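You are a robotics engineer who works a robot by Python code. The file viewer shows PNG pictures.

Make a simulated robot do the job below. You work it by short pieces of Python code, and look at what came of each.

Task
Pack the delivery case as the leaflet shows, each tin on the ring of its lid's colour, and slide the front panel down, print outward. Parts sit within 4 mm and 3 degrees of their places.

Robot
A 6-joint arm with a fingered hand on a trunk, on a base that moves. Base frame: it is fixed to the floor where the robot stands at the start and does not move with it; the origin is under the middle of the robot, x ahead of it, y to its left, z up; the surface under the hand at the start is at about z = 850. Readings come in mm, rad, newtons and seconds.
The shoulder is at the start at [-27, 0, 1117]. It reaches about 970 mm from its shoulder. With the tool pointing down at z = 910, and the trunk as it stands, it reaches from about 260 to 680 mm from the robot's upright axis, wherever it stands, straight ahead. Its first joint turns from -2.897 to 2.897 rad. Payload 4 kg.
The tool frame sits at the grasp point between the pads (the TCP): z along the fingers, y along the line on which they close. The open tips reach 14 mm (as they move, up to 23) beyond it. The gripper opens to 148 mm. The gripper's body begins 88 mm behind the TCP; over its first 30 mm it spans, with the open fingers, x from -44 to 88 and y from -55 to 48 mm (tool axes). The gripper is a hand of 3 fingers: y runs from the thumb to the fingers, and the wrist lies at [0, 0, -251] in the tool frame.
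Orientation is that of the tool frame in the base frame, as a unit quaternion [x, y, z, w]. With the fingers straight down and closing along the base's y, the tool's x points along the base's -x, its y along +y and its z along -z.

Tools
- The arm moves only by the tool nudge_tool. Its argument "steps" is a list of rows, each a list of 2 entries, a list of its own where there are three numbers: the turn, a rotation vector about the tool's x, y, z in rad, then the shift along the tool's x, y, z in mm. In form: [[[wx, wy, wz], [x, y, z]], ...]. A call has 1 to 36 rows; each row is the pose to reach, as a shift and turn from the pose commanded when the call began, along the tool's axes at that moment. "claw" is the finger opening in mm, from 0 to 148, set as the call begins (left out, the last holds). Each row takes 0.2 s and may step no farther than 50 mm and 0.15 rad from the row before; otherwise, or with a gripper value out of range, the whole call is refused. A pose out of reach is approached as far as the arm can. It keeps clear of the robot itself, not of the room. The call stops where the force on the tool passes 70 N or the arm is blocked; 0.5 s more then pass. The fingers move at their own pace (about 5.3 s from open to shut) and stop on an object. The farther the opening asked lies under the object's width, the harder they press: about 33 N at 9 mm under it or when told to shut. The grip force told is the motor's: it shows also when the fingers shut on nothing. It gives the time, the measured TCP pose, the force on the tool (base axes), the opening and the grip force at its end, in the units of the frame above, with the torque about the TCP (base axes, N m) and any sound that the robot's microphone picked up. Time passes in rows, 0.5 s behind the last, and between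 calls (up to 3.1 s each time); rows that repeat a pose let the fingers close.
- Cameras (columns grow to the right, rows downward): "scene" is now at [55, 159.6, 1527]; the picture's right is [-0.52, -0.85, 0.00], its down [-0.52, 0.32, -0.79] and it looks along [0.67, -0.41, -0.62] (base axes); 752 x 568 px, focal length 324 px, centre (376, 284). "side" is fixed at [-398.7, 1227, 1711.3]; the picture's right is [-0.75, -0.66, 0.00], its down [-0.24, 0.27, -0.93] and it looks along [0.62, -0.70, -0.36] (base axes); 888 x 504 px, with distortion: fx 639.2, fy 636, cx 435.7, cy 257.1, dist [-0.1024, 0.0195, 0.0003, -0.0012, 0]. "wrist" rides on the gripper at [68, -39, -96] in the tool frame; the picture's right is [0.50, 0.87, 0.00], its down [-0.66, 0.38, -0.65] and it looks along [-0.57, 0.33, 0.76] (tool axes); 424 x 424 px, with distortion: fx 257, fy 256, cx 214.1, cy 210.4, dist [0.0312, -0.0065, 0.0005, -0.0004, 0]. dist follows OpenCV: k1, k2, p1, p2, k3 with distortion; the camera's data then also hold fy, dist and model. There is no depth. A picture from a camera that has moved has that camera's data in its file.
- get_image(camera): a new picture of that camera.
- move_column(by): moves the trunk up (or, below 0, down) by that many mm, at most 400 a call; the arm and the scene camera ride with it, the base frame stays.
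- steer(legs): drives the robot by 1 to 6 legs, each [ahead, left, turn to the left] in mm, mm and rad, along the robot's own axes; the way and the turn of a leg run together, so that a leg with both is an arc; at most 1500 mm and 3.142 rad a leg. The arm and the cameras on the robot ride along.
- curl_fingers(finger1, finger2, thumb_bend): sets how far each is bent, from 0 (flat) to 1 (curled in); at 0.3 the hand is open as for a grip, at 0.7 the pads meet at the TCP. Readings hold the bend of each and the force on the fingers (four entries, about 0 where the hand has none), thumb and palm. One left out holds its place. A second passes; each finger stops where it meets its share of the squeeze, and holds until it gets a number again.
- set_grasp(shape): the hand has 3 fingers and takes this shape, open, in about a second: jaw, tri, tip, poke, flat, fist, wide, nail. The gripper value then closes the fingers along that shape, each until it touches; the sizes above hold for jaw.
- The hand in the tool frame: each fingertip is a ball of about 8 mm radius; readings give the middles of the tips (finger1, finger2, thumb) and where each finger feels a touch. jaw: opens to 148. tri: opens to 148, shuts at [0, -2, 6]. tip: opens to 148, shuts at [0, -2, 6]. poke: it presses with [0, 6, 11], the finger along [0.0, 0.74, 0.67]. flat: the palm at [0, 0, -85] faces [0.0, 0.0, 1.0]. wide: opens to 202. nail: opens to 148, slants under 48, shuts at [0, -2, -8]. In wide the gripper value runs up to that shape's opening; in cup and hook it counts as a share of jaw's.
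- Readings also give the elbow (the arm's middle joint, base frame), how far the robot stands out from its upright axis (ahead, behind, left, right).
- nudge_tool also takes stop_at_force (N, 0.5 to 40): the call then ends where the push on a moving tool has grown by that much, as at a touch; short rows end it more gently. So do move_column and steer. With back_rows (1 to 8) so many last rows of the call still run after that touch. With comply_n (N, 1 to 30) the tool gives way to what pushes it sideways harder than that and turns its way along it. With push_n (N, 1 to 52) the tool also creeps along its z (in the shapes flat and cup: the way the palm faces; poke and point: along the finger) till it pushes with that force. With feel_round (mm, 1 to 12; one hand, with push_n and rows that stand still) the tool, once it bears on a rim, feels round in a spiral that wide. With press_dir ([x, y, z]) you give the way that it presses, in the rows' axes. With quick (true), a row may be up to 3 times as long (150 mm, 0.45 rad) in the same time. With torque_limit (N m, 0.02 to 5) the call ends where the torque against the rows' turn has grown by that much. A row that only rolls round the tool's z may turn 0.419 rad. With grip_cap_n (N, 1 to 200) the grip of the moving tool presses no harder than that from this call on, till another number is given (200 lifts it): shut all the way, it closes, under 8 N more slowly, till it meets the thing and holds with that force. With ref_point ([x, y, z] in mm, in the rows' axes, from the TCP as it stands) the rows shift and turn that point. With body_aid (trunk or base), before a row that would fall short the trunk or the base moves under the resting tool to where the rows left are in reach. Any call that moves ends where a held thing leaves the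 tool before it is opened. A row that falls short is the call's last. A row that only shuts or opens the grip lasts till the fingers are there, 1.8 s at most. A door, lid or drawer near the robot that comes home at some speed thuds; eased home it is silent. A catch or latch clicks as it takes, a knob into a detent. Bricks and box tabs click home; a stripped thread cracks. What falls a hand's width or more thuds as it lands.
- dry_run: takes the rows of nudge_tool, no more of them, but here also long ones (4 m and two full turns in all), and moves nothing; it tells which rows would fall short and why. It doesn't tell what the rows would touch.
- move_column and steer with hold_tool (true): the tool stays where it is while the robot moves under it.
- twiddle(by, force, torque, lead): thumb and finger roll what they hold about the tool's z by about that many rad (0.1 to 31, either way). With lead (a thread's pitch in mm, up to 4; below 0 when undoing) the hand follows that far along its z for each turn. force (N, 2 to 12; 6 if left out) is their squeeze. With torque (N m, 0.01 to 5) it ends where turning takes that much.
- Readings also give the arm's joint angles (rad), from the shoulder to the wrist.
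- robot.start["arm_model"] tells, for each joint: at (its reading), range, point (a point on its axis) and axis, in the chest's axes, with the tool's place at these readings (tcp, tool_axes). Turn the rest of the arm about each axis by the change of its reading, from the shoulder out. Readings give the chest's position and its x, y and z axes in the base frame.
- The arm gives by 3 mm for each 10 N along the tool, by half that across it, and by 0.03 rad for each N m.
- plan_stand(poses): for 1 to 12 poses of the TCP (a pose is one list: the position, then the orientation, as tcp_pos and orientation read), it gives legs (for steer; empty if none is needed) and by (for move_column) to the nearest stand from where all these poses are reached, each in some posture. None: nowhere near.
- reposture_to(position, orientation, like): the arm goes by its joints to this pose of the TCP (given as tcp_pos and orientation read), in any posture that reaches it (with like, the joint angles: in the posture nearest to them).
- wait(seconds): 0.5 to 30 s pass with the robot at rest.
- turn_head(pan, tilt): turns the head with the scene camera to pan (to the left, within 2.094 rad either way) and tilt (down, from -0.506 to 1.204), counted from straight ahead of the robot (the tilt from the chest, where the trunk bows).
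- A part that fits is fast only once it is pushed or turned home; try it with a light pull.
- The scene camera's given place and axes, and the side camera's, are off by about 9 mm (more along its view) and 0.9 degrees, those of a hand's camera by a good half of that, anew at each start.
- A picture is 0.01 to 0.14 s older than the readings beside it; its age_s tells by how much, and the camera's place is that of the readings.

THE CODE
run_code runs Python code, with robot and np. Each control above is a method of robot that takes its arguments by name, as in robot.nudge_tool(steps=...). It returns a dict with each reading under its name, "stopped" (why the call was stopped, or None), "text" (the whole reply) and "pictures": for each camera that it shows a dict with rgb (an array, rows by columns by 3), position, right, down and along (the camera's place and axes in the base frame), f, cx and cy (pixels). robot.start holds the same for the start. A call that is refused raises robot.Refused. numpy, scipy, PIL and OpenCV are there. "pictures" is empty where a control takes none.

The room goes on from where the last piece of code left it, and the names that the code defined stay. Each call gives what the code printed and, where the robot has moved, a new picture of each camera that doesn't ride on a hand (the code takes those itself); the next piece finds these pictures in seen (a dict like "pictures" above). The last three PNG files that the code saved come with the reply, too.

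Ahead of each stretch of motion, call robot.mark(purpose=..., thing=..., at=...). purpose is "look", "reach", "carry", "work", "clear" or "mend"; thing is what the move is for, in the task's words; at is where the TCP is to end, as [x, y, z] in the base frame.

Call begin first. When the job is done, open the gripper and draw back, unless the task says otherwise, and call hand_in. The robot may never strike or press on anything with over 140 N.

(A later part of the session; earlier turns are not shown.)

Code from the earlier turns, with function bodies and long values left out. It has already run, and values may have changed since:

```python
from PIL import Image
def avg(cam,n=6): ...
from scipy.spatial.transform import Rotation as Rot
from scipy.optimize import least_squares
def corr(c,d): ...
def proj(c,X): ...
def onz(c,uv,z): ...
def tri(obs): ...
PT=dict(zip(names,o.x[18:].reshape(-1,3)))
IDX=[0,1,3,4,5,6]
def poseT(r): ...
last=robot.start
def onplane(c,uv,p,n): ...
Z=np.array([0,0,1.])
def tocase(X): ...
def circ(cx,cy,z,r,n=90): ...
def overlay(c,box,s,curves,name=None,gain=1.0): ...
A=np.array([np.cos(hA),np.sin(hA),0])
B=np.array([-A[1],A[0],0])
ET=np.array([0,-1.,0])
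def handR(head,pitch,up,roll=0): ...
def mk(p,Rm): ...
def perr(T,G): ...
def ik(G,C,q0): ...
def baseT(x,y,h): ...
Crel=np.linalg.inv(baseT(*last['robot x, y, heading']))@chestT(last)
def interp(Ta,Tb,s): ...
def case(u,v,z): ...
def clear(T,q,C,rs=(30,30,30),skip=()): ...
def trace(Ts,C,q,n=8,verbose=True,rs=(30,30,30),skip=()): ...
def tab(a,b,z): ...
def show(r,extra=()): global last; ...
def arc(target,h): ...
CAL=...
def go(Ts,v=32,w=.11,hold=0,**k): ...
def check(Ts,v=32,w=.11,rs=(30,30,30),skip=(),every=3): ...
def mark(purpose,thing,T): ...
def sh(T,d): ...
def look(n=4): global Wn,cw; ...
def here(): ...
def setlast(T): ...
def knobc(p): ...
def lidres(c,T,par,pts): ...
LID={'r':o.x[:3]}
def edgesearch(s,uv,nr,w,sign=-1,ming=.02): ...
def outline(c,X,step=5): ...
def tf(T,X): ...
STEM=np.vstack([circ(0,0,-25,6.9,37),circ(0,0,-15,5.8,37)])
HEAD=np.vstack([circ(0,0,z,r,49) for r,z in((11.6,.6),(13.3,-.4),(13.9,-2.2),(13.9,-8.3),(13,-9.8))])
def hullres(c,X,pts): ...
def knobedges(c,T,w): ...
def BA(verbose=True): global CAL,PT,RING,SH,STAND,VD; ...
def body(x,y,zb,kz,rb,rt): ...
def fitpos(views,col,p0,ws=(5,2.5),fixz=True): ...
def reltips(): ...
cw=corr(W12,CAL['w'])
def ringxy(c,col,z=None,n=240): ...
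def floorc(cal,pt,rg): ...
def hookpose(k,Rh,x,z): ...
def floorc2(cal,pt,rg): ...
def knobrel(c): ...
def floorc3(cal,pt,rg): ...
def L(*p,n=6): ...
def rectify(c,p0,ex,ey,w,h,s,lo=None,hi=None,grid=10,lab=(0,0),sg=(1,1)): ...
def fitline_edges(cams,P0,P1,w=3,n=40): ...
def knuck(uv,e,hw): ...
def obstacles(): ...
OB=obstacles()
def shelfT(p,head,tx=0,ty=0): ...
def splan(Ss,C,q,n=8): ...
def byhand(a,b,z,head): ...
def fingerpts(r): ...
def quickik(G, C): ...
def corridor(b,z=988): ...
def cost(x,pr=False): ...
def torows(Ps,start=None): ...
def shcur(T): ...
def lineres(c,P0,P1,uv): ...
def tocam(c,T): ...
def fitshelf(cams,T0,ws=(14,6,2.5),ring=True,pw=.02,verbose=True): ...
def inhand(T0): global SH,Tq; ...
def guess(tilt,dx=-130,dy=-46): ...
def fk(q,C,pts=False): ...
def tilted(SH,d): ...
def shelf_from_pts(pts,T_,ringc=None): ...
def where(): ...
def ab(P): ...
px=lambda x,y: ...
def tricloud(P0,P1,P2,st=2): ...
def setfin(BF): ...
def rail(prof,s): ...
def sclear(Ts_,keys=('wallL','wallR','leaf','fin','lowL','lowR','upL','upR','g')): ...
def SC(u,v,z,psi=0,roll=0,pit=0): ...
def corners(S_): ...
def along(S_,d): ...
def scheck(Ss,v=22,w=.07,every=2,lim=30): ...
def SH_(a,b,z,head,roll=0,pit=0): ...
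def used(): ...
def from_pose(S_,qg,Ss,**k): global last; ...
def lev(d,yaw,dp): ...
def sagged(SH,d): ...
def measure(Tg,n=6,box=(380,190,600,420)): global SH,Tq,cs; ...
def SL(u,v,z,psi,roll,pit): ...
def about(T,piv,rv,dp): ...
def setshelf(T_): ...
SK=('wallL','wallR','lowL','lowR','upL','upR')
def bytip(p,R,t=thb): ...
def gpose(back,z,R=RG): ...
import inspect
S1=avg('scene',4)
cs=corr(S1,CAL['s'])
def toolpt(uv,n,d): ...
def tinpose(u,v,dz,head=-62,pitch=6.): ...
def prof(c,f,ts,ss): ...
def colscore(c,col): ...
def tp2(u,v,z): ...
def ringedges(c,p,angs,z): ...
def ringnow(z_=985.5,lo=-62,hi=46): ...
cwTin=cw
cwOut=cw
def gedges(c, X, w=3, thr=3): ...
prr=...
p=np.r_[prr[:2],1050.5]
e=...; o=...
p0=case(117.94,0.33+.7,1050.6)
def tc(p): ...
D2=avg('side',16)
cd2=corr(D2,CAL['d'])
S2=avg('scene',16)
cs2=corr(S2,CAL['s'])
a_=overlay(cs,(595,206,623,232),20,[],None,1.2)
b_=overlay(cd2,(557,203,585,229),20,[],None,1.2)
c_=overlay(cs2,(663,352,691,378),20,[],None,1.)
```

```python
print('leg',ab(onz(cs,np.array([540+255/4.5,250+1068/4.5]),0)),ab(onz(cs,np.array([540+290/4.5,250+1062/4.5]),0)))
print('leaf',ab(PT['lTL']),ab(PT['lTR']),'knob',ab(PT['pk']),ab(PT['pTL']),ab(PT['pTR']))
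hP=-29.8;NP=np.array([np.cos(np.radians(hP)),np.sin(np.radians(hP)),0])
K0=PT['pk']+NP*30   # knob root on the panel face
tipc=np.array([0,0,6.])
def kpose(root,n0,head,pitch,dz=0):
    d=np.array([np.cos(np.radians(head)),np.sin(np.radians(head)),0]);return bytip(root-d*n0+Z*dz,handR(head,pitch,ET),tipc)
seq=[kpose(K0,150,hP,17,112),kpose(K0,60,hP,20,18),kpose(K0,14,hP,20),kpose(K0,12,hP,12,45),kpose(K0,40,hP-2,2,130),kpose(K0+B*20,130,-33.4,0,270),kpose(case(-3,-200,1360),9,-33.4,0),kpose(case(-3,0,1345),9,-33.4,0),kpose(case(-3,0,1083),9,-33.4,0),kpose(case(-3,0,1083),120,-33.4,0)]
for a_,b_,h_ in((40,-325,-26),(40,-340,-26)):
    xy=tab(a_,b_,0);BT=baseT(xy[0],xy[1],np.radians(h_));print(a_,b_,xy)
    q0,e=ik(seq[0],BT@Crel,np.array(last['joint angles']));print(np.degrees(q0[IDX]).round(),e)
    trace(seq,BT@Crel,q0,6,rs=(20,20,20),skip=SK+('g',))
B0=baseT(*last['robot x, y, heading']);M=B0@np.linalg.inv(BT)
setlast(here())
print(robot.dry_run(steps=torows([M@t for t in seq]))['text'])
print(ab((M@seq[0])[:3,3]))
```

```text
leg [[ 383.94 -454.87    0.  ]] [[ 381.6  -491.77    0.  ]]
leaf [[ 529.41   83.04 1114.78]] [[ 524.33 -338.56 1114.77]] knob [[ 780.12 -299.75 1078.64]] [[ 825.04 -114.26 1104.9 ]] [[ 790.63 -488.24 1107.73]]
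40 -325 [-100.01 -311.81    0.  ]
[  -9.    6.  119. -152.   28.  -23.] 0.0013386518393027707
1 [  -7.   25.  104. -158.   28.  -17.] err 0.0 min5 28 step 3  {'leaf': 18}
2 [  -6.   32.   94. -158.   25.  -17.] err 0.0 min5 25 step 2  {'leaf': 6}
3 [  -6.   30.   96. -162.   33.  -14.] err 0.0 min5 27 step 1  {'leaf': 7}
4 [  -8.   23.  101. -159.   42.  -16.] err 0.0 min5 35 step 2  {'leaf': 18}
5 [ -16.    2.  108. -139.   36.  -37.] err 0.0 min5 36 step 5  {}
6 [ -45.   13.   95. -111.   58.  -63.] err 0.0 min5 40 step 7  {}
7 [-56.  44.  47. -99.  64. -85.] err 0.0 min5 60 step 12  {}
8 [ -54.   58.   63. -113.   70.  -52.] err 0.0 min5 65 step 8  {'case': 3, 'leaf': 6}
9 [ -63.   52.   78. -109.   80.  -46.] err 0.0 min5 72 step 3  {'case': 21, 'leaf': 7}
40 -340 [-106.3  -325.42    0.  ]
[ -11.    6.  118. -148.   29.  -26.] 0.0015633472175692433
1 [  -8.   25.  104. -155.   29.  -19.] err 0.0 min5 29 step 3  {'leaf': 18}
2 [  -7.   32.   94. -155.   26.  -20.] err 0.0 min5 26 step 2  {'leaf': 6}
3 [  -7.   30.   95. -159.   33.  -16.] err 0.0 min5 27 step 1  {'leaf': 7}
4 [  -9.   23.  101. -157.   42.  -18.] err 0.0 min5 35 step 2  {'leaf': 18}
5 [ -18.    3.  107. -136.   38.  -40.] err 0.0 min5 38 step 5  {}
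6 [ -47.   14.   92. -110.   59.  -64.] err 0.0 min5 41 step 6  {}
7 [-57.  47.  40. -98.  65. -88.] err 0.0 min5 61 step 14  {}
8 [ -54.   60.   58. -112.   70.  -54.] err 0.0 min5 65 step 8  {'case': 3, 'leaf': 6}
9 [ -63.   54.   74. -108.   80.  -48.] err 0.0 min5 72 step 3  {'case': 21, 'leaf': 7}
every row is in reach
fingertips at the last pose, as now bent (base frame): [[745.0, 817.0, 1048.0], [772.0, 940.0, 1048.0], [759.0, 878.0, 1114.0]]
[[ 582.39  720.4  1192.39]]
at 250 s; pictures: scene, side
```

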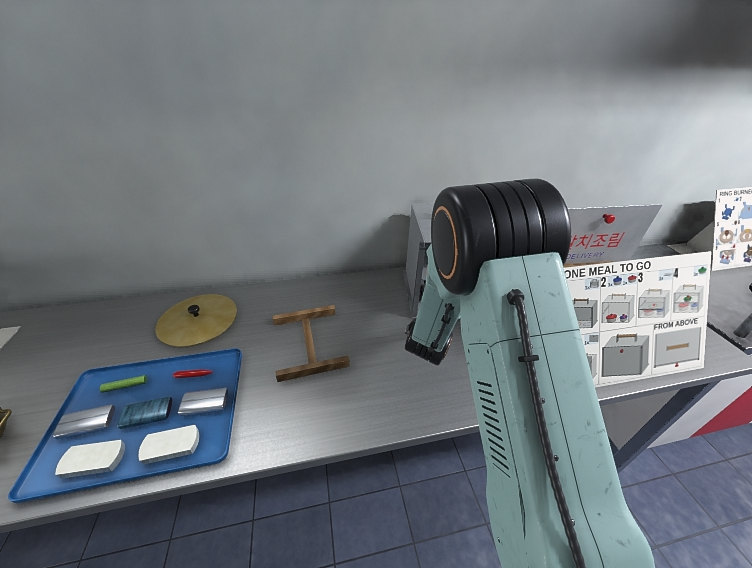

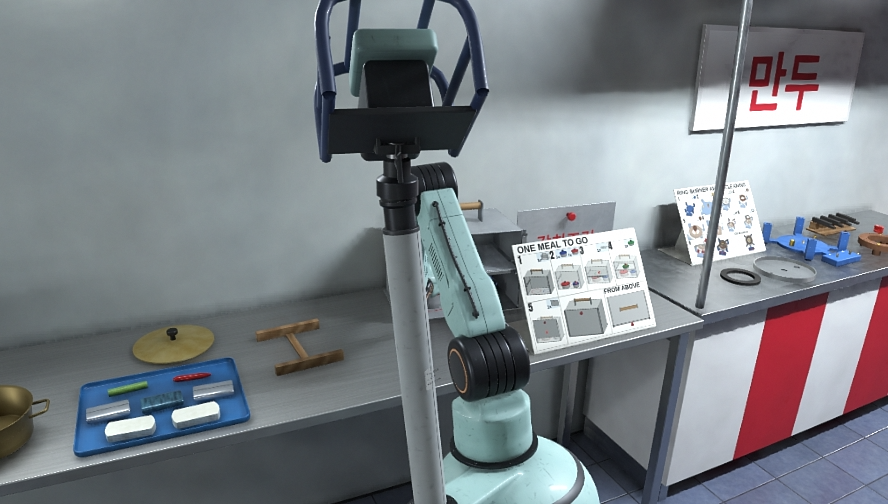

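```python
HC=np.linalg.inv(B0)@np.r_[cs2['position'],1];print(HC)
def segd(p0,p1,q0,q1):
    s=np.linspace(0,1,80)[:,None];a=p0*(1-s)+p1*s;b=q0*(1-s)+q1*s;return np.linalg.norm(a[:,None]-b[None],axis=2).min()
for a_,b_,h_ in((35,-335,-10),(38,-335,-18),(40,-335,-25),(38,-335,-32)):
    xy=tab(a_,b_,0);BT=baseT(xy[0],xy[1],np.radians(h_));C_=BT@Crel;hc=(BT@HC)[:3]
    q0,e=ik(seq[0],C_,np.array(last['joint angles']));q=trace(seq[:8],C_,q0,3,False);_,J=fk(q,C_,True)
    print(h_,np.degrees(q0[IDX]).round(),np.degrees(q[IDX]).round(),[[int(segd(cp,case(-3,v,1109),a,b)) for a,b in((J[1],J[2]),(J[2],J[4]),(J[4],seq[7][:3,3]))] for cp in (hc,cd2['position']) for v in(190,-190)])
print(J)
```

```text
[  61.26  147.89 1524.43    1.  ]
-10 [   5.    7.  117. -149.   28.  -23.] [-40.  47.  37. -95.  64. -90.] [[117, 30, 88], [98, 97, 280], [582, 284, 284], [292, 115, 139]]
-18 [  -3.    6.  118. -149.   28.  -24.] [-49.  47.  40. -97.  64. -88.] [[113, 39, 88], [101, 101, 280], [585, 284, 284], [296, 117, 139]]
-25 [ -10.    6.  118. -149.   29.  -25.] [-56.  46.  42. -98.  64. -87.] [[110, 48, 89], [106, 106, 281], [587, 284, 284], [298, 118, 139]]
-32 [ -17.    6.  118. -149.   29.  -26.] [-63.  46.  43. -99.  64. -87.] [[111, 57, 90], [114, 114, 282], [587, 284, 284], [299, 119, 139]]
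[[-148.31 -291.2   950.94]
 [-128.39 -303.57 1116.8 ]
 [ 153.33 -167.82 1326.19]
 [ 252.26 -114.14 1357.81]
 [ 453.6     6.48 1344.99]
 [ 511.98  -32.07 1345.03]]
at 250 s; pictures: none, as the robot has not moved
```

```python
OB.pop('g',None)
xy=tab(34,-335,0);hb=np.radians(-12);BT=baseT(xy[0],xy[1],hb);M=B0@np.linalg.inv(BT)
T1=M@seq[0];H=here();setlast(H);print(ab(T1[:3,3]))
Tm=sh(interp(H,T1,.4),-A*15)
check([Tm,T1],rs=(60,60,35),skip=SK)
leg=arc(xy[:2],hb);print(leg)
q1,_=ik(T1,B0@Crel,np.array(last['joint angles']))
for s in np.linspace(0,1,9):
    Bs=interp(B0,BT,s);Ms=Bs@np.linalg.inv(B0);print(ab((Ms@T1)[:3,3]).round(),{k_:v for k_,v in clear(Ms@T1,q1,Bs@Crel,(35,35,35),SK).items() if v<90})
```

```text
[[ 637.95  574.01 1192.39]]
1 [  23.   33.  121. -144.   66.   -9.] err 0.0 min5 66 step 1  {'case': 31, 'shelf': 40}
2 [  18.   23.  127. -147.   60.  -11.] err 0.0 min5 60 step 3  {'case': 33, 'shelf': 59}
3 [  12.   14.  127. -149.   50.  -15.] err 0.0 min5 50 step 4  {}
4 [   6.    8.  123. -149.   37.  -20.] err 0.0 min5 37 step 4  {}
5 [   3.    7.  118. -149.   28.  -23.] err 0.0 min5 28 step 3  {}
13 every row is in reach
fingertips at the last pose, as now bent (base frame): [[791.0, 197.0, 1157.0], [840.0, 314.0, 1157.0], [833.0, 248.0, 1220.0]]
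[-216.15753753492623, -755.0950438653423, -0.12643951023931954]
[[ 638.  574. 1192.]] {}
[[ 641.  466. 1192.]] {}
[[ 643.  358. 1192.]] {'case': 72}
[[ 645.  251. 1192.]] {'case': 68}
[[ 648.  143. 1192.]] {'case': 60, 'leaf': 78}
[[ 650.   35. 1192.]] {'case': 57, 'leaf': 72}
[[ 652.  -73. 1192.]] {'case': 55, 'leaf': 72}
[[ 653. -181. 1192.]] {'leaf': 73}
[[ 655. -289. 1192.]] {'leaf': 73}
at 250 s; pictures: scene, side
```

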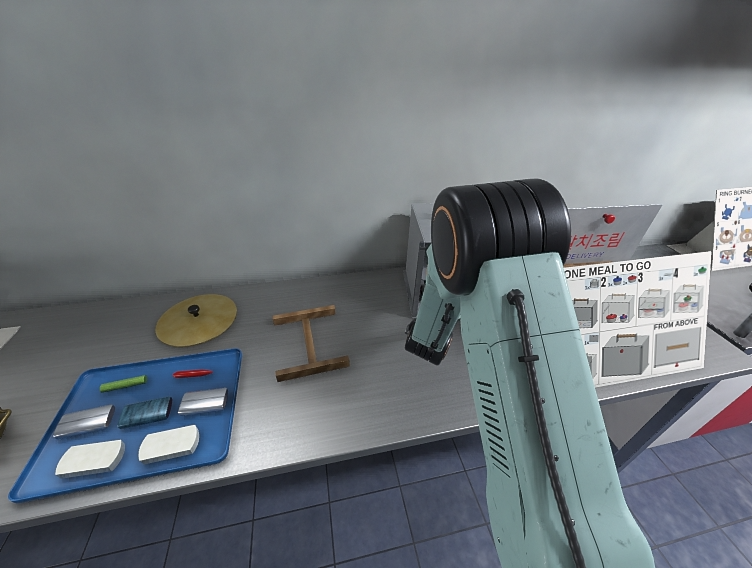

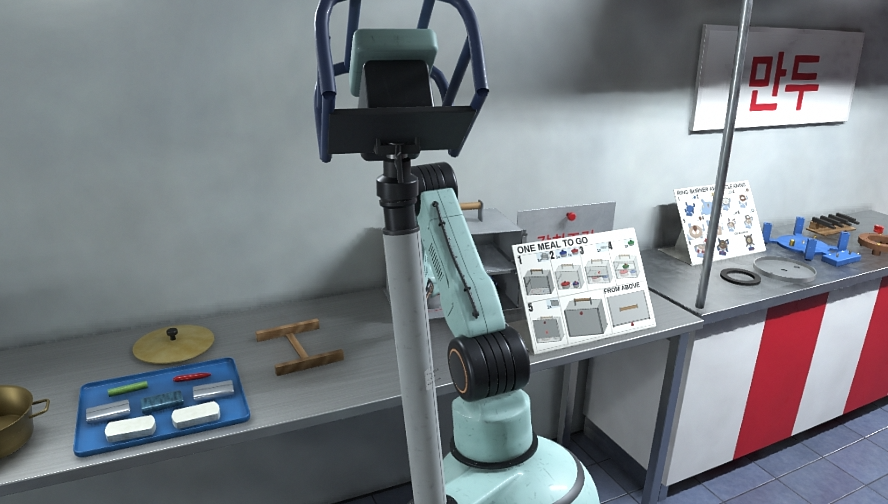

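```python
mark('reach','front panel',seq[0])
r=go([Tm,T1],claw=48)
look(4);cwA=cw;SA=avg('scene',6);csA=corr(SA,CAL['s'])
if r['stopped'] is None and np.linalg.norm(perr(poseT(r),T1))<15:
    r=robot.steer(legs=[arc(xy[:2],hb)]);show(r,('robot x, y, heading','stands out'))
    print(ab(np.r_[r['robot x, y, heading'][:2],0]))
    look(8);cwB=cw;SB=avg('scene',8);cs=csB=corr(SB,CAL['s']);cd=cdB=corr(avg('side',8),CAL['d'])
    overlay(cw,(0,0,424,424),3,[PT['pk'],PT['pTL'],PT['cFR'],PT['cBR']],'w.png',1.1);overlay(cs,(0,0,752,568),2,[PT[n] for n in('pk','pTL','cFR','cBR','cFL','cBL','lTL')],'s.png')
```

```text
stopped None; t 252.9; tcp_pos [820.8, 253.4, 1192.2]; wrist_force [-0.6, -0.6, 0.8]; wrist_torque [0.01, 0.0, -0.01]; finger_gap 47.8; finger_force 0.0; bend [0.57, 0.57, 0.57]; finger forces [0.0, 0.0, 0.0, 0.1, 0.1, 0.1]; fingertips [[28.3, 15.8, 6.2], [-27.3, 15.2, 5.9], [0.5, -32.6, 5.2]]; q [   3.    7.  117. -148.   28.  -24.]
  > joints allow a turn about the tool's z of: [3.316, -2.618]
rows 13 err mm [ 0.92 -0.08 -0.19] deg [-0.13  0.03 -0.16]
stopped None; t 259.9; tcp_pos [474.5, -530.7, 1193.6]; wrist_force [0.0, 0.4, 0.1]; wrist_torque [0.01, 0.03, 0.01]; finger_gap 47.8; finger_force 0.0; bend [0.57, 0.57, 0.57]; finger forces [0.1, 0.0, 0.0, 0.1, 0.1, 0.1]; fingertips [[28.3, 15.8, 6.2], [-27.3, 15.2, 5.9], [0.5, -32.6, 5.2]]; robot x, y, heading [-107.0, -314.1, -0.207]; stands out [642.0, 283.0, 363.0, 260.0]; q [   3.    7.  117. -148.   28.  -24.]
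[[  34.62 -330.01    0.  ]]
at 260 s; pictures: scene, side, w.png, s.png
```

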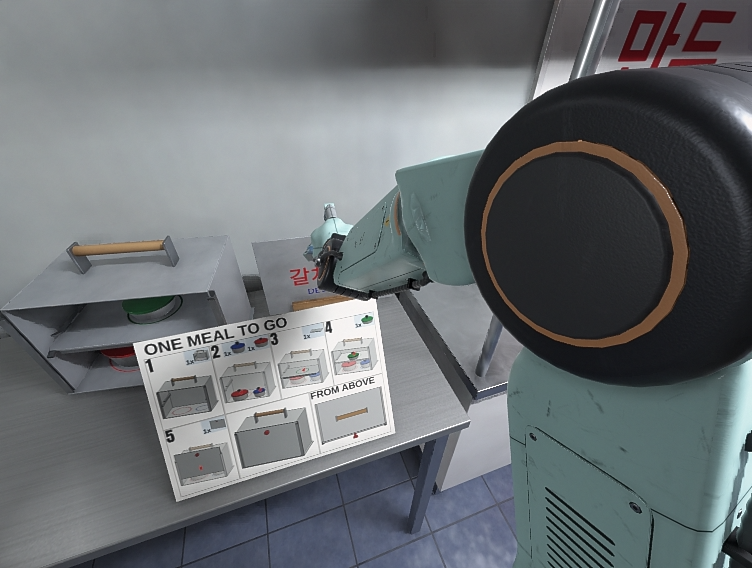

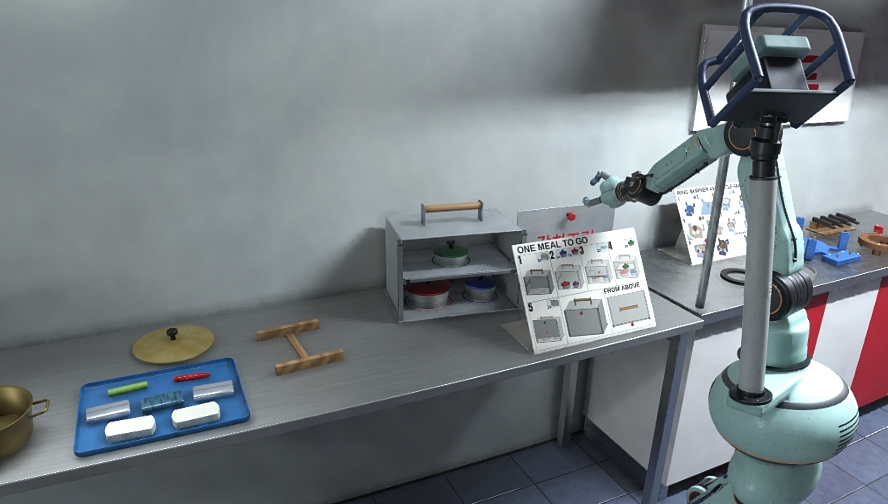

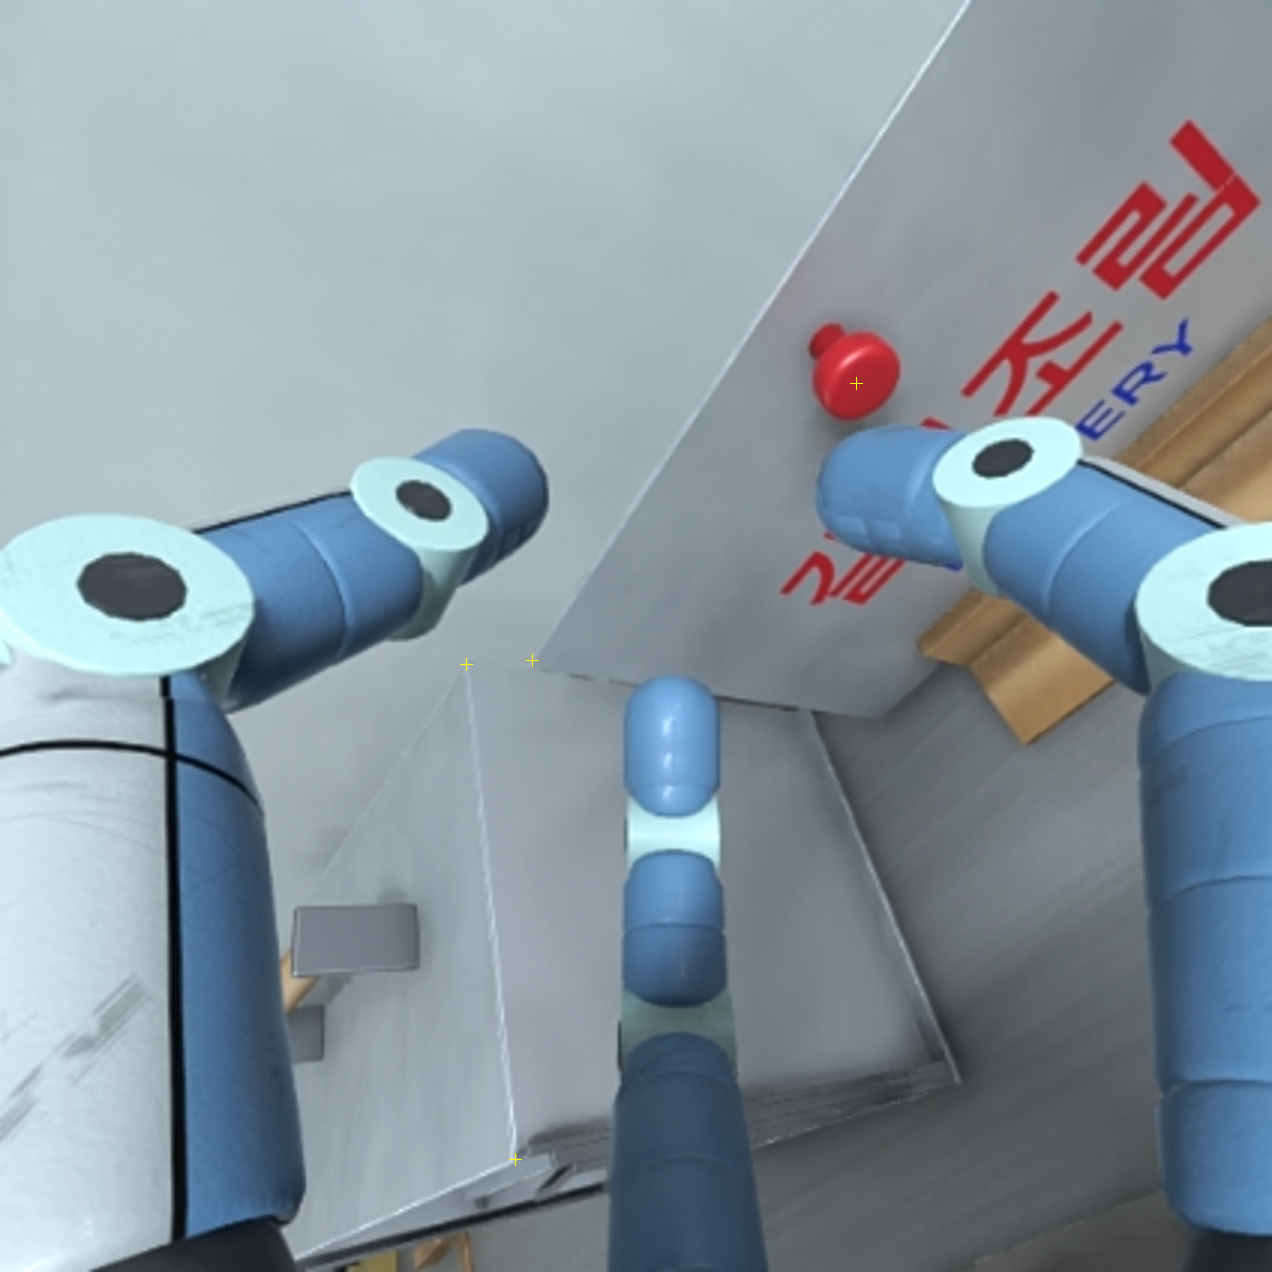

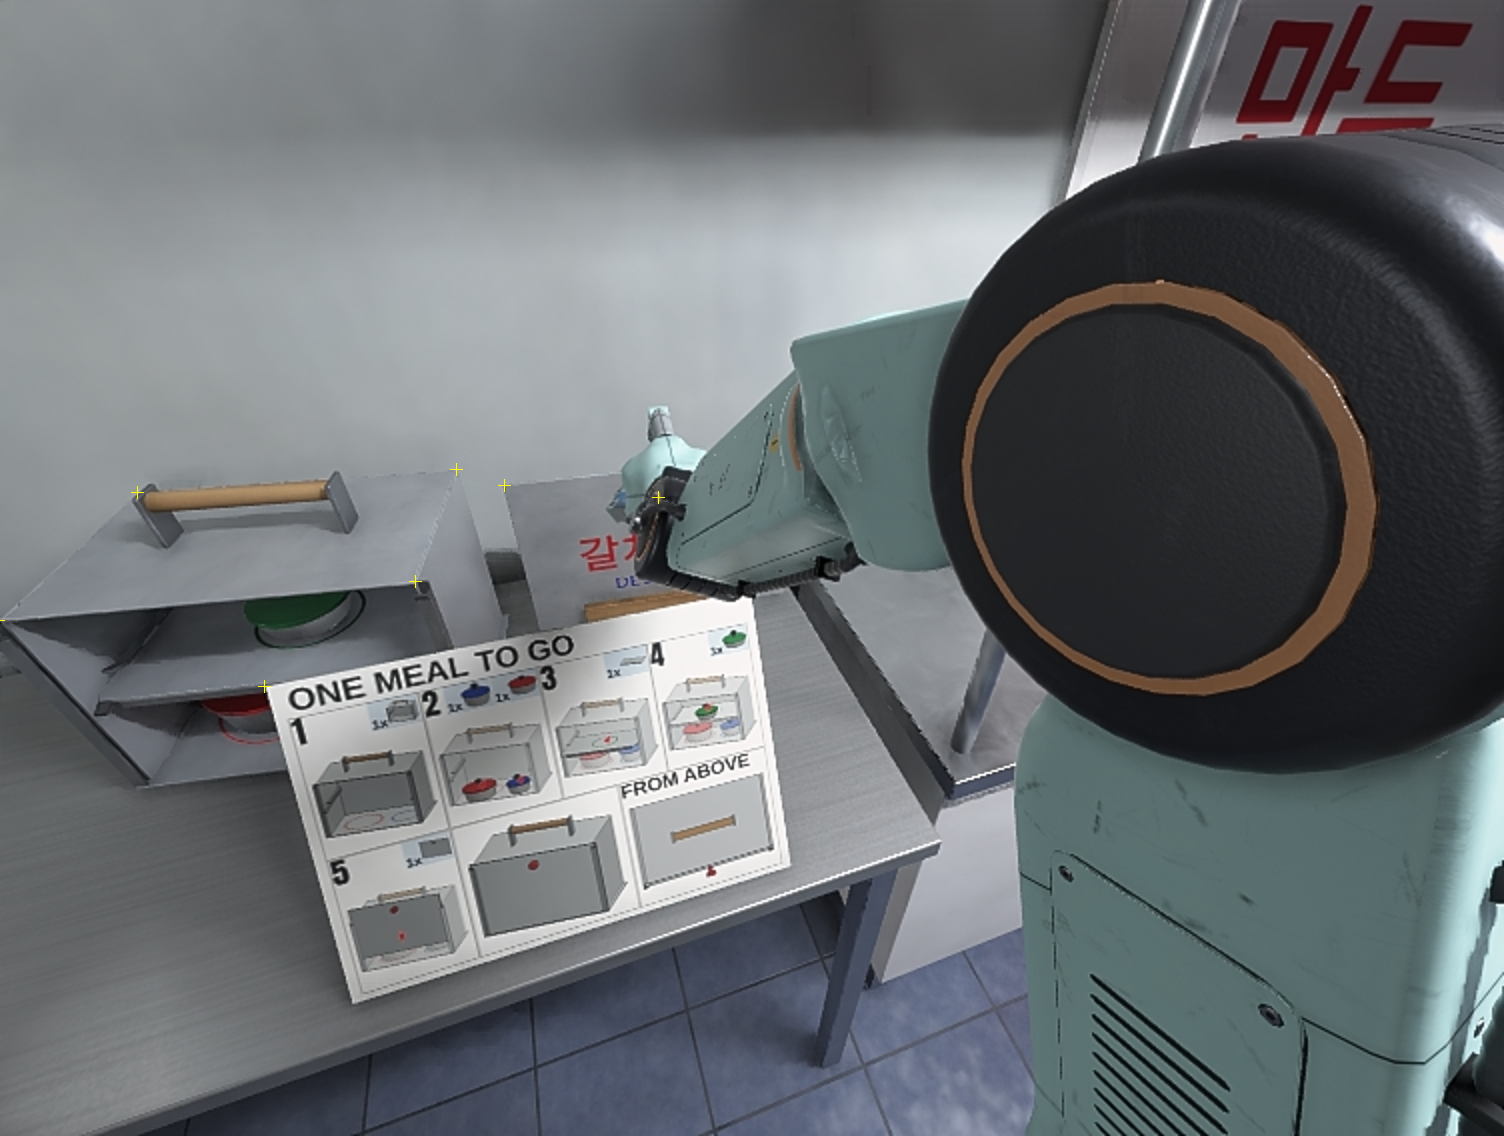

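```python
print(np.unique(np.c_[np.hypot(HEAD[:,0],HEAD[:,1]),HEAD[:,2]].round(1),axis=0),np.unique(np.c_[np.hypot(STEM[:,0],STEM[:,1]),STEM[:,2]].round(1),axis=0))
a_=overlay(cw,(255,95,315,150),12,[],None,1.1);b_=overlay(cw,(270,170,380,271),6.545,[],None,1.3)[:660]
Image.fromarray(np.hstack([a_,b_])).save('w.png')
a_=overlay(cw,(150,360,215,415),12,[],None,1.2);b_=overlay(cs,(195,280,228,313),20,[],None,1.3)
Image.fromarray(np.hstack([a_,b_])).save('w2.png')
overlay(csA,(380,170,752,380),4,[],'s.png',1.1);
```

```text
[[11.6  0.6]
 [13.  -9.8]
 [13.3 -0.4]
 [13.9 -8.3]
 [13.9 -2.2]] [[  5.8 -15. ]
 [  6.9 -25. ]]
at 260 s; pictures: w.png, w2.png, s.png
```

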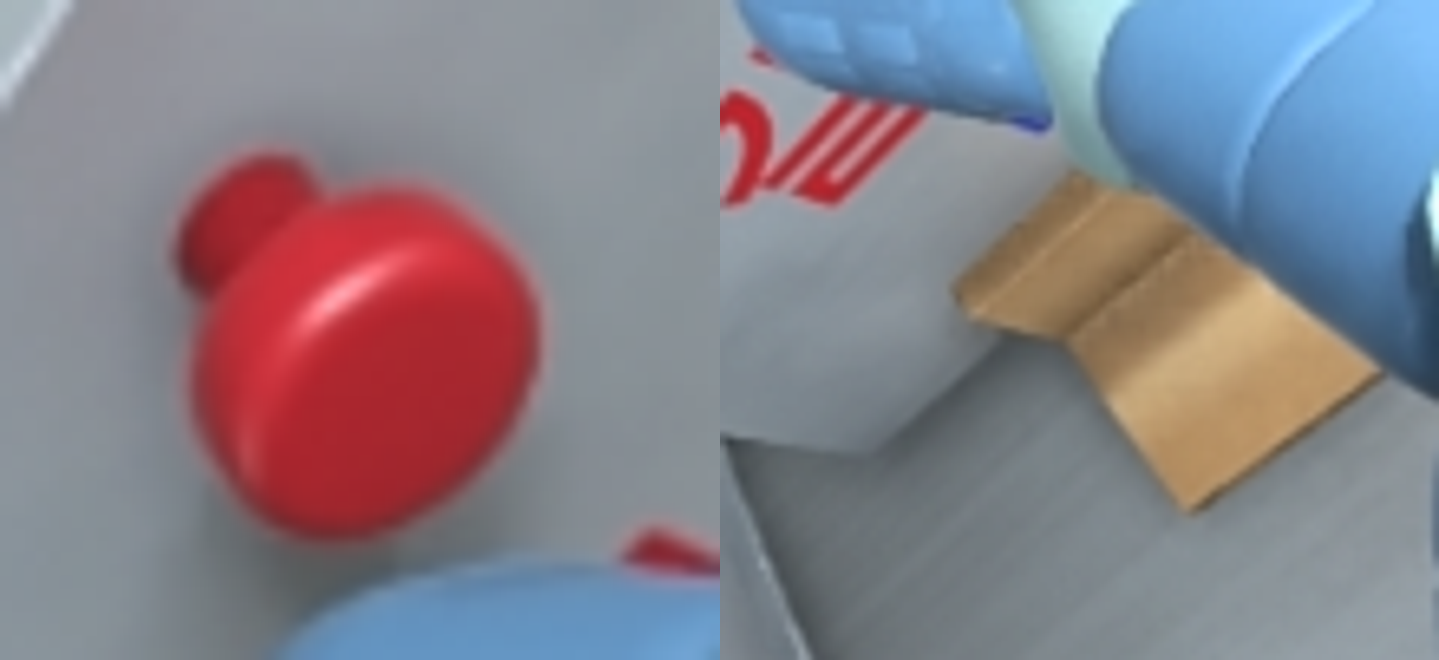

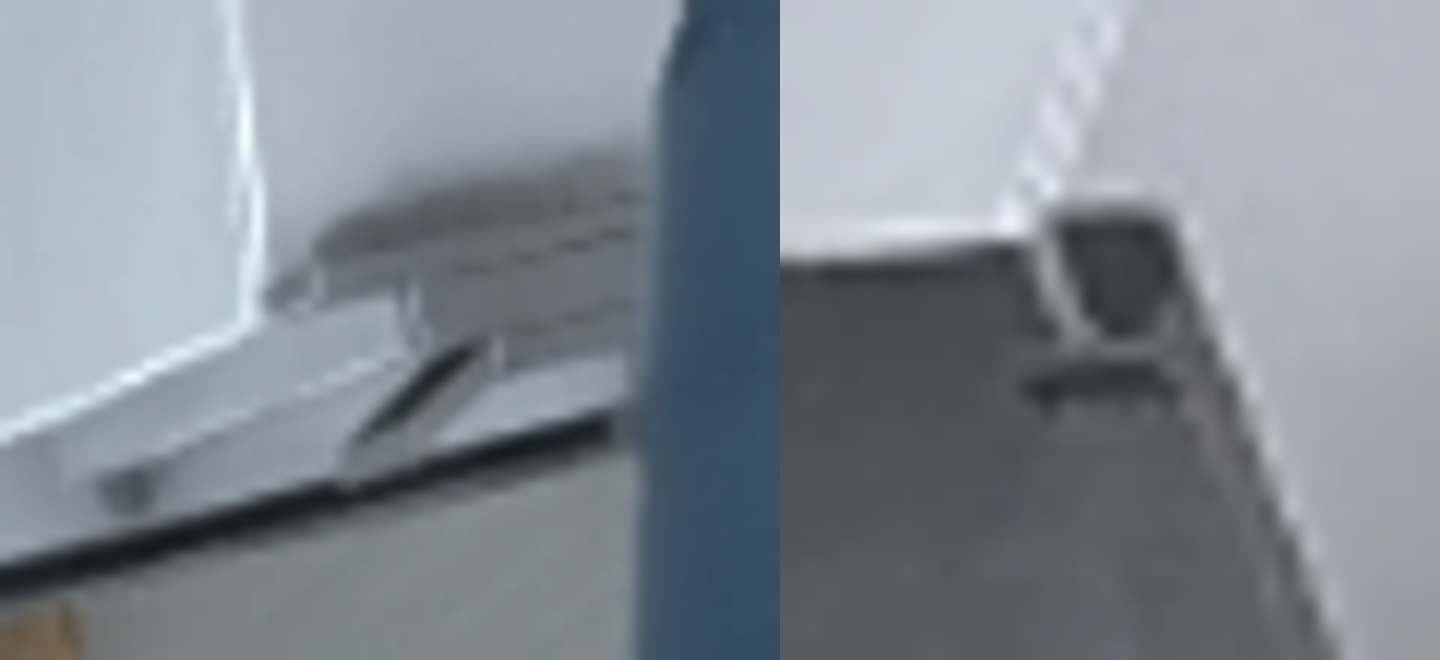

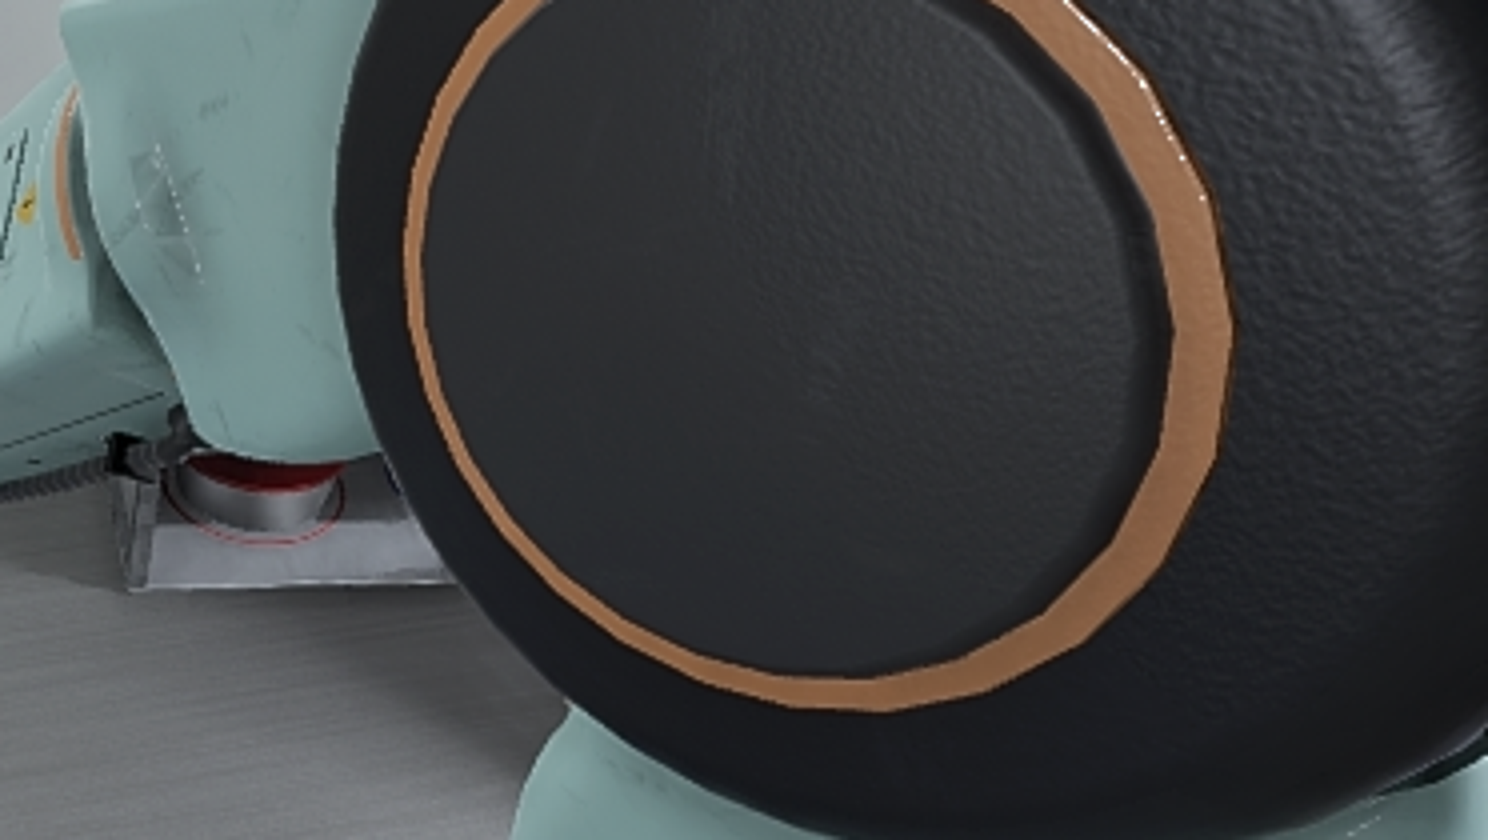

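```python
PD=dict(w=189.,top=26.,bot=-224.,pr=30.,ks=1.)
def khead(d): return np.c_[-(HEAD[:,2]-.6)*d['ks']-d['pr'],HEAD[:,:2]*d['ks']]
an_=np.linspace(0,2*np.pi,37)
def kroot(r=7.): return np.c_[0*an_,r*np.cos(an_),r*np.sin(an_)]
def pseg(d,n):
    w,t,b=d['w'],d['top'],d['bot']
    return {'T':([1,w,t],[1,-w,t]),'L':([0,w,t],[0,w,b]),'R':([0,-w,t],[0,-w,b]),'B':([0,w,b],[0,-w,b])}[n]
def pcur(T,d=None):
    d=d or PD;return [tf(T,np.linspace(*np.array(pseg(d,n),float),30)) for n in 'TLRB']+[tf(T,kroot()),tf(T,kroot(13.9*d['ks'])+[-d['pr']+2.8,0,0])]
def redge(c,X,w,keep=None):
    uv,nr=outline(c,X,1.);s=-colscore(c,'r')
    if keep is not None: m=keep(uv,nr);uv,nr=uv[m],nr[m]
    return edgesearch(s,uv,nr,w,1,8)
VIEWS=[(cwB,dict(T=(.02,.8),L=(.05,.98),B=(.01,.16)),1),(csB,dict(T=(.02,.3),L=(.05,.7)),0),(cs2,dict(T=(.55,.98),R=(.03,.6)),0),(cdB,dict(T=(.03,.65),L=(.02,.22),R=(.05,.25)),1),(corr(S1,CAL['s']),dict(T=(.02,.98),L=(.02,.15),R=(.03,.6)),1)]
Tp=mk(K0,Rot.from_rotvec([0,0,np.radians(hP)]).as_matrix())
def fitpanel(VIEWS,T0,free=(),ws=(5,3,2),prior=.02,hw=1.):
    def un(x):
        d=dict(PD)
        for i,n in enumerate(free): d[n]=PD[n]+x[6+i]*(.05 if n=='ks' else 1)
        return T0@mk(x[:3],Rot.from_rotvec(np.radians(x[3:6])).as_matrix()),d
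    x=np.zeros(6+len(free))
    for w in ws:
        T_,d=un(x);E=[]
        for c,segs,kn in VIEWS:
            for n,(s0,s1) in segs.items():
                P0,P1=tf(T_,np.array(pseg(d,n[0]),float));E.append((c,n[0],gedges(c,np.linspace(P0+(P1-P0)*s0,P0+(P1-P0)*s1,max(8,int(60*(s1-s0)))),w)))
            if kn:
                ax=np.diff(proj(c,tf(T_,np.array([[0,0,0],[-25,0,0.]]))),axis=0)[0];ax/=np.linalg.norm(ax)
                E.append((c,'h',redge(c,tf(T_,khead(d)),w,lambda uv,nr:nr@ax>-.75)));E.append((c,'s',redge(c,tf(T_,kroot()),w,lambda uv,nr:nr@ax>.2)))
        def res(x,split=False):
            T_,d=un(x);R_=[hw*hullres(c,tf(T_,khead(d)),e) if n=='h' else hw*hullres(c,tf(T_,kroot()),e) if n=='s' else (lineres(c,*tf(T_,np.array(pseg(d,n),float)),e) if len(e) else np.zeros(0)) for c,n,e in E]
            return R_ if split else np.concatenate(R_+[x*prior])
        o=least_squares(res,x,loss='cauchy',f_scale=w/4);x=o.x
    T_,d=un(x);print('dx',x.round(2),[(n,len(e),round(float(np.median(abs(r_))),2)) for (c,n,e),r_ in zip(E,res(x,True)) if len(e)])
    print(T_[:3,3],'yaw,lean,roll',Rot.from_matrix(T_[:3,:3]).as_euler('ZYX',degrees=True),{k_:round(v,2) for k_,v in d.items()});return T_,d
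Tp,d_=fitpanel(VIEWS,Tp,('w','top','bot','pr','ks'),ws=(6,4,3,2,2))
overlay(cw,(150,0,424,274),4.5,pcur(Tp,d_),'w.png',1.1);
```

```text
dx [-1.54 -0.61  0.06 -0.04 -0.55  0.71  1.88  0.16  0.65  1.9  -0.59] [('T', 42, 0.1), ('L', 50, 0.15), ('B', 9, 0.08), ('h', 63, 0.07), ('s', 6, 0.2), ('T', 16, 0.26), ('L', 38, 0.17), ('T', 25, 0.15), ('R', 34, 0.08), ('T', 37, 0.21), ('L', 11, 0.18), ('R', 11, 0.41), ('h', 19, 0.35), ('s', 1, 0.89), ('T', 57, 0.19), ('L', 8, 0.11), ('R', 34, 0.08), ('h', 21, 0.28), ('s', 2, 0.52)]
[ 606.84 -614.   1078.69] yaw,lean,roll [-29.09  -0.55  -0.05] {'w': np.float64(190.88), 'top': np.float64(26.16), 'bot': np.float64(-223.35), 'pr': np.float64(31.9), 'ks': np.float64(0.97)}
at 260 s; pictures: w.png
```

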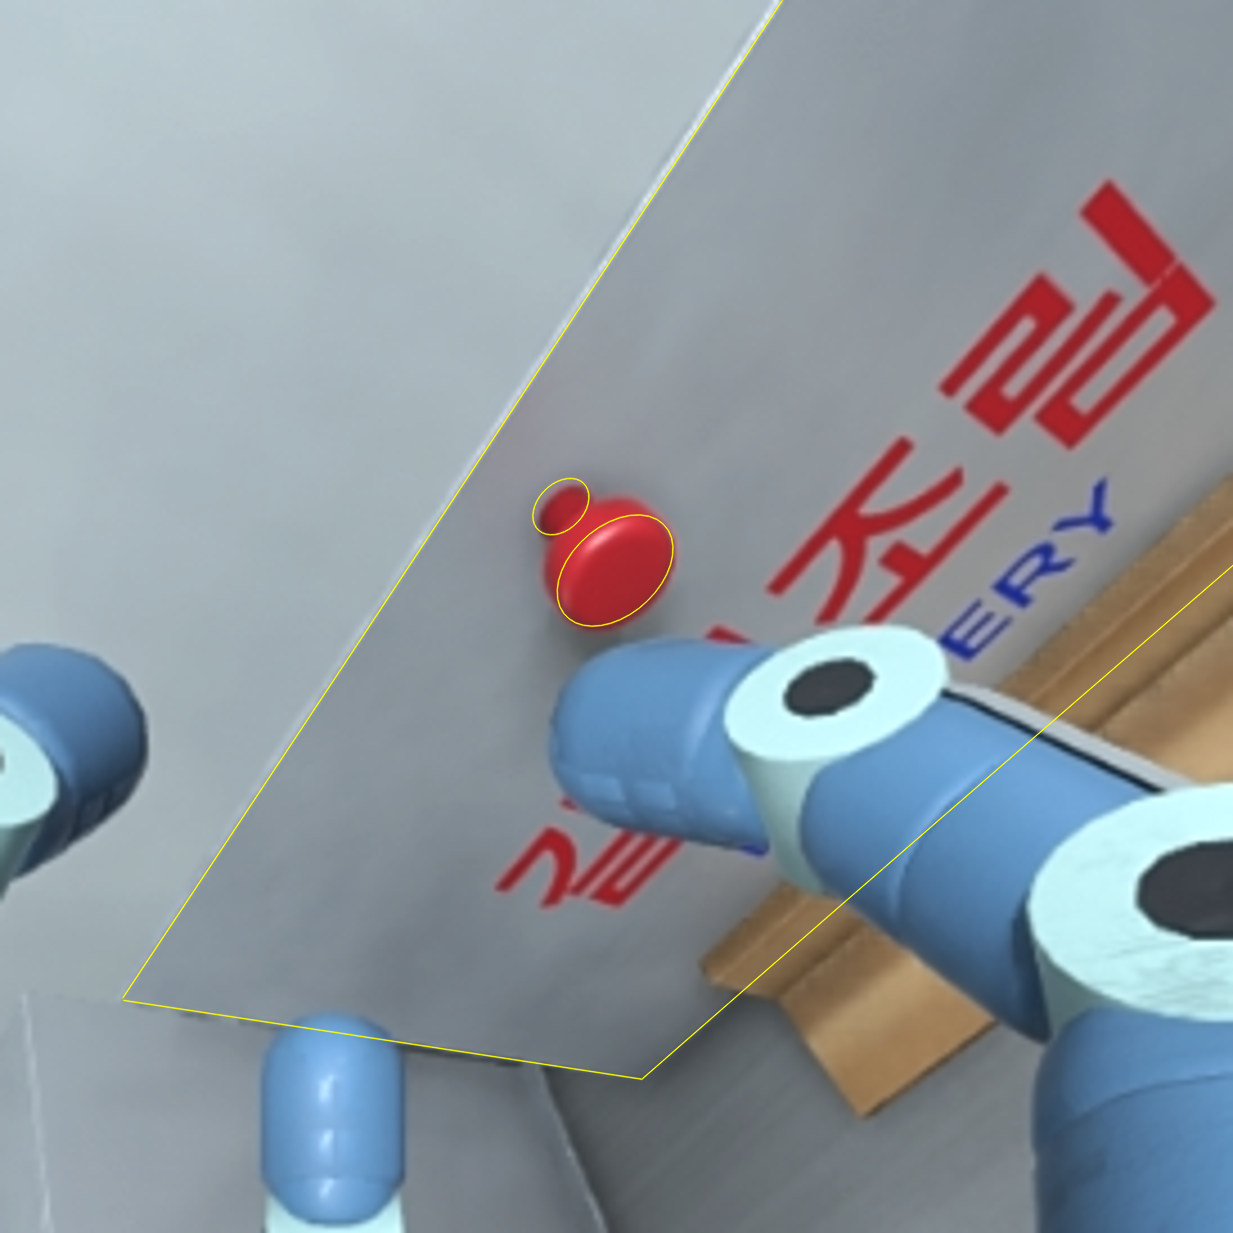

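```python
PD.update(d_);hP=-29.1
print('slot top',tf(np.linalg.inv(Tp),onplane(cw,np.array([150+700/4.5,965/4.5]),Tp[:3,3],Tp[:3,0])),'foot',tf(np.linalg.inv(Tp),onz(cw,np.array([150+865/4.5,1115/4.5]),855)))
PT['foot']=np.ravel(onz(cw,np.array([150+865/4.5,1115/4.5]),855))
K0=Tp[:3,3].copy();setlast(here())
Ts=[kpose(K0,90,hP,19.5,42),kpose(K0,48,hP,20,12)]
check(Ts+[kpose(K0,14,hP,20)],v=22,rs=(30,30,30),skip=SK,every=2)
mark('reach','front panel',kpose(K0,14,hP,20))
r=go(Ts,v=22,claw=40)
look(8);cwC=cw;cd=corr(avg('side',8),CAL['d'])
overlay(cw,(0,0,424,424),3,pcur(Tp),'w.png',1.1);overlay(cd,(520,150,720,280),7,[],'d.png',1.2);
```

```text
slot top [[   0.    122.72 -187.7 ]] foot [[ -68.99  118.54 -222.95]]
1 [   3.    8.  117. -149.   28.  -23.] err 0.0 min5 28 step 1  {}
2 [   5.   12.  114. -154.   29.  -19.] err 0.0 min5 28 step 2  {'leaf': 53}
3 [   6.   18.  110. -157.   28.  -16.] err 0.0 min5 28 step 3  {'leaf': 39}
4 [   7.   24.  105. -159.   28.  -15.] err 0.0 min5 28 step 3  {'leaf': 21}
5 [   7.   30.   98. -159.   26.  -15.] err 0.0 min5 26 step 4  {'leaf': 6}
6 [   8.   33.   93. -158.   25.  -15.] err 0.0 min5 25 step 2  {'leaf': 4}
11 every row is in reach
fingertips at the last pose, as now bent (base frame): [[577.0, -628.0, 1063.0], [603.0, -580.0, 1063.0], [605.0, -611.0, 1109.0]]
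stopped None; t 262.0; tcp_pos [560.4, -585.7, 1092.1]; wrist_force [0.4, 0.5, 0.9]; wrist_torque [-0.01, 0.02, 0.03]; finger_gap 38.7; finger_force 0.0; bend [0.59, 0.59, 0.6]; finger forces [0.0, 0.1, 0.1, 0.0, 0.0, 0.0]; fingertips [[24.4, 14.2, 6.1], [-23.6, 14.4, 6.0], [-0.7, -28.0, 6.0]]; q [   7.   28.  100. -158.   27.  -15.]
  > joints allow a turn about the tool's z of: [3.142, -2.793]
rows 9 err mm [ 0.43  2.22 -0.64] deg [ 0.   -0.12 -0.08]
at 262 s; pictures: scene, side, w.png, d.png
```

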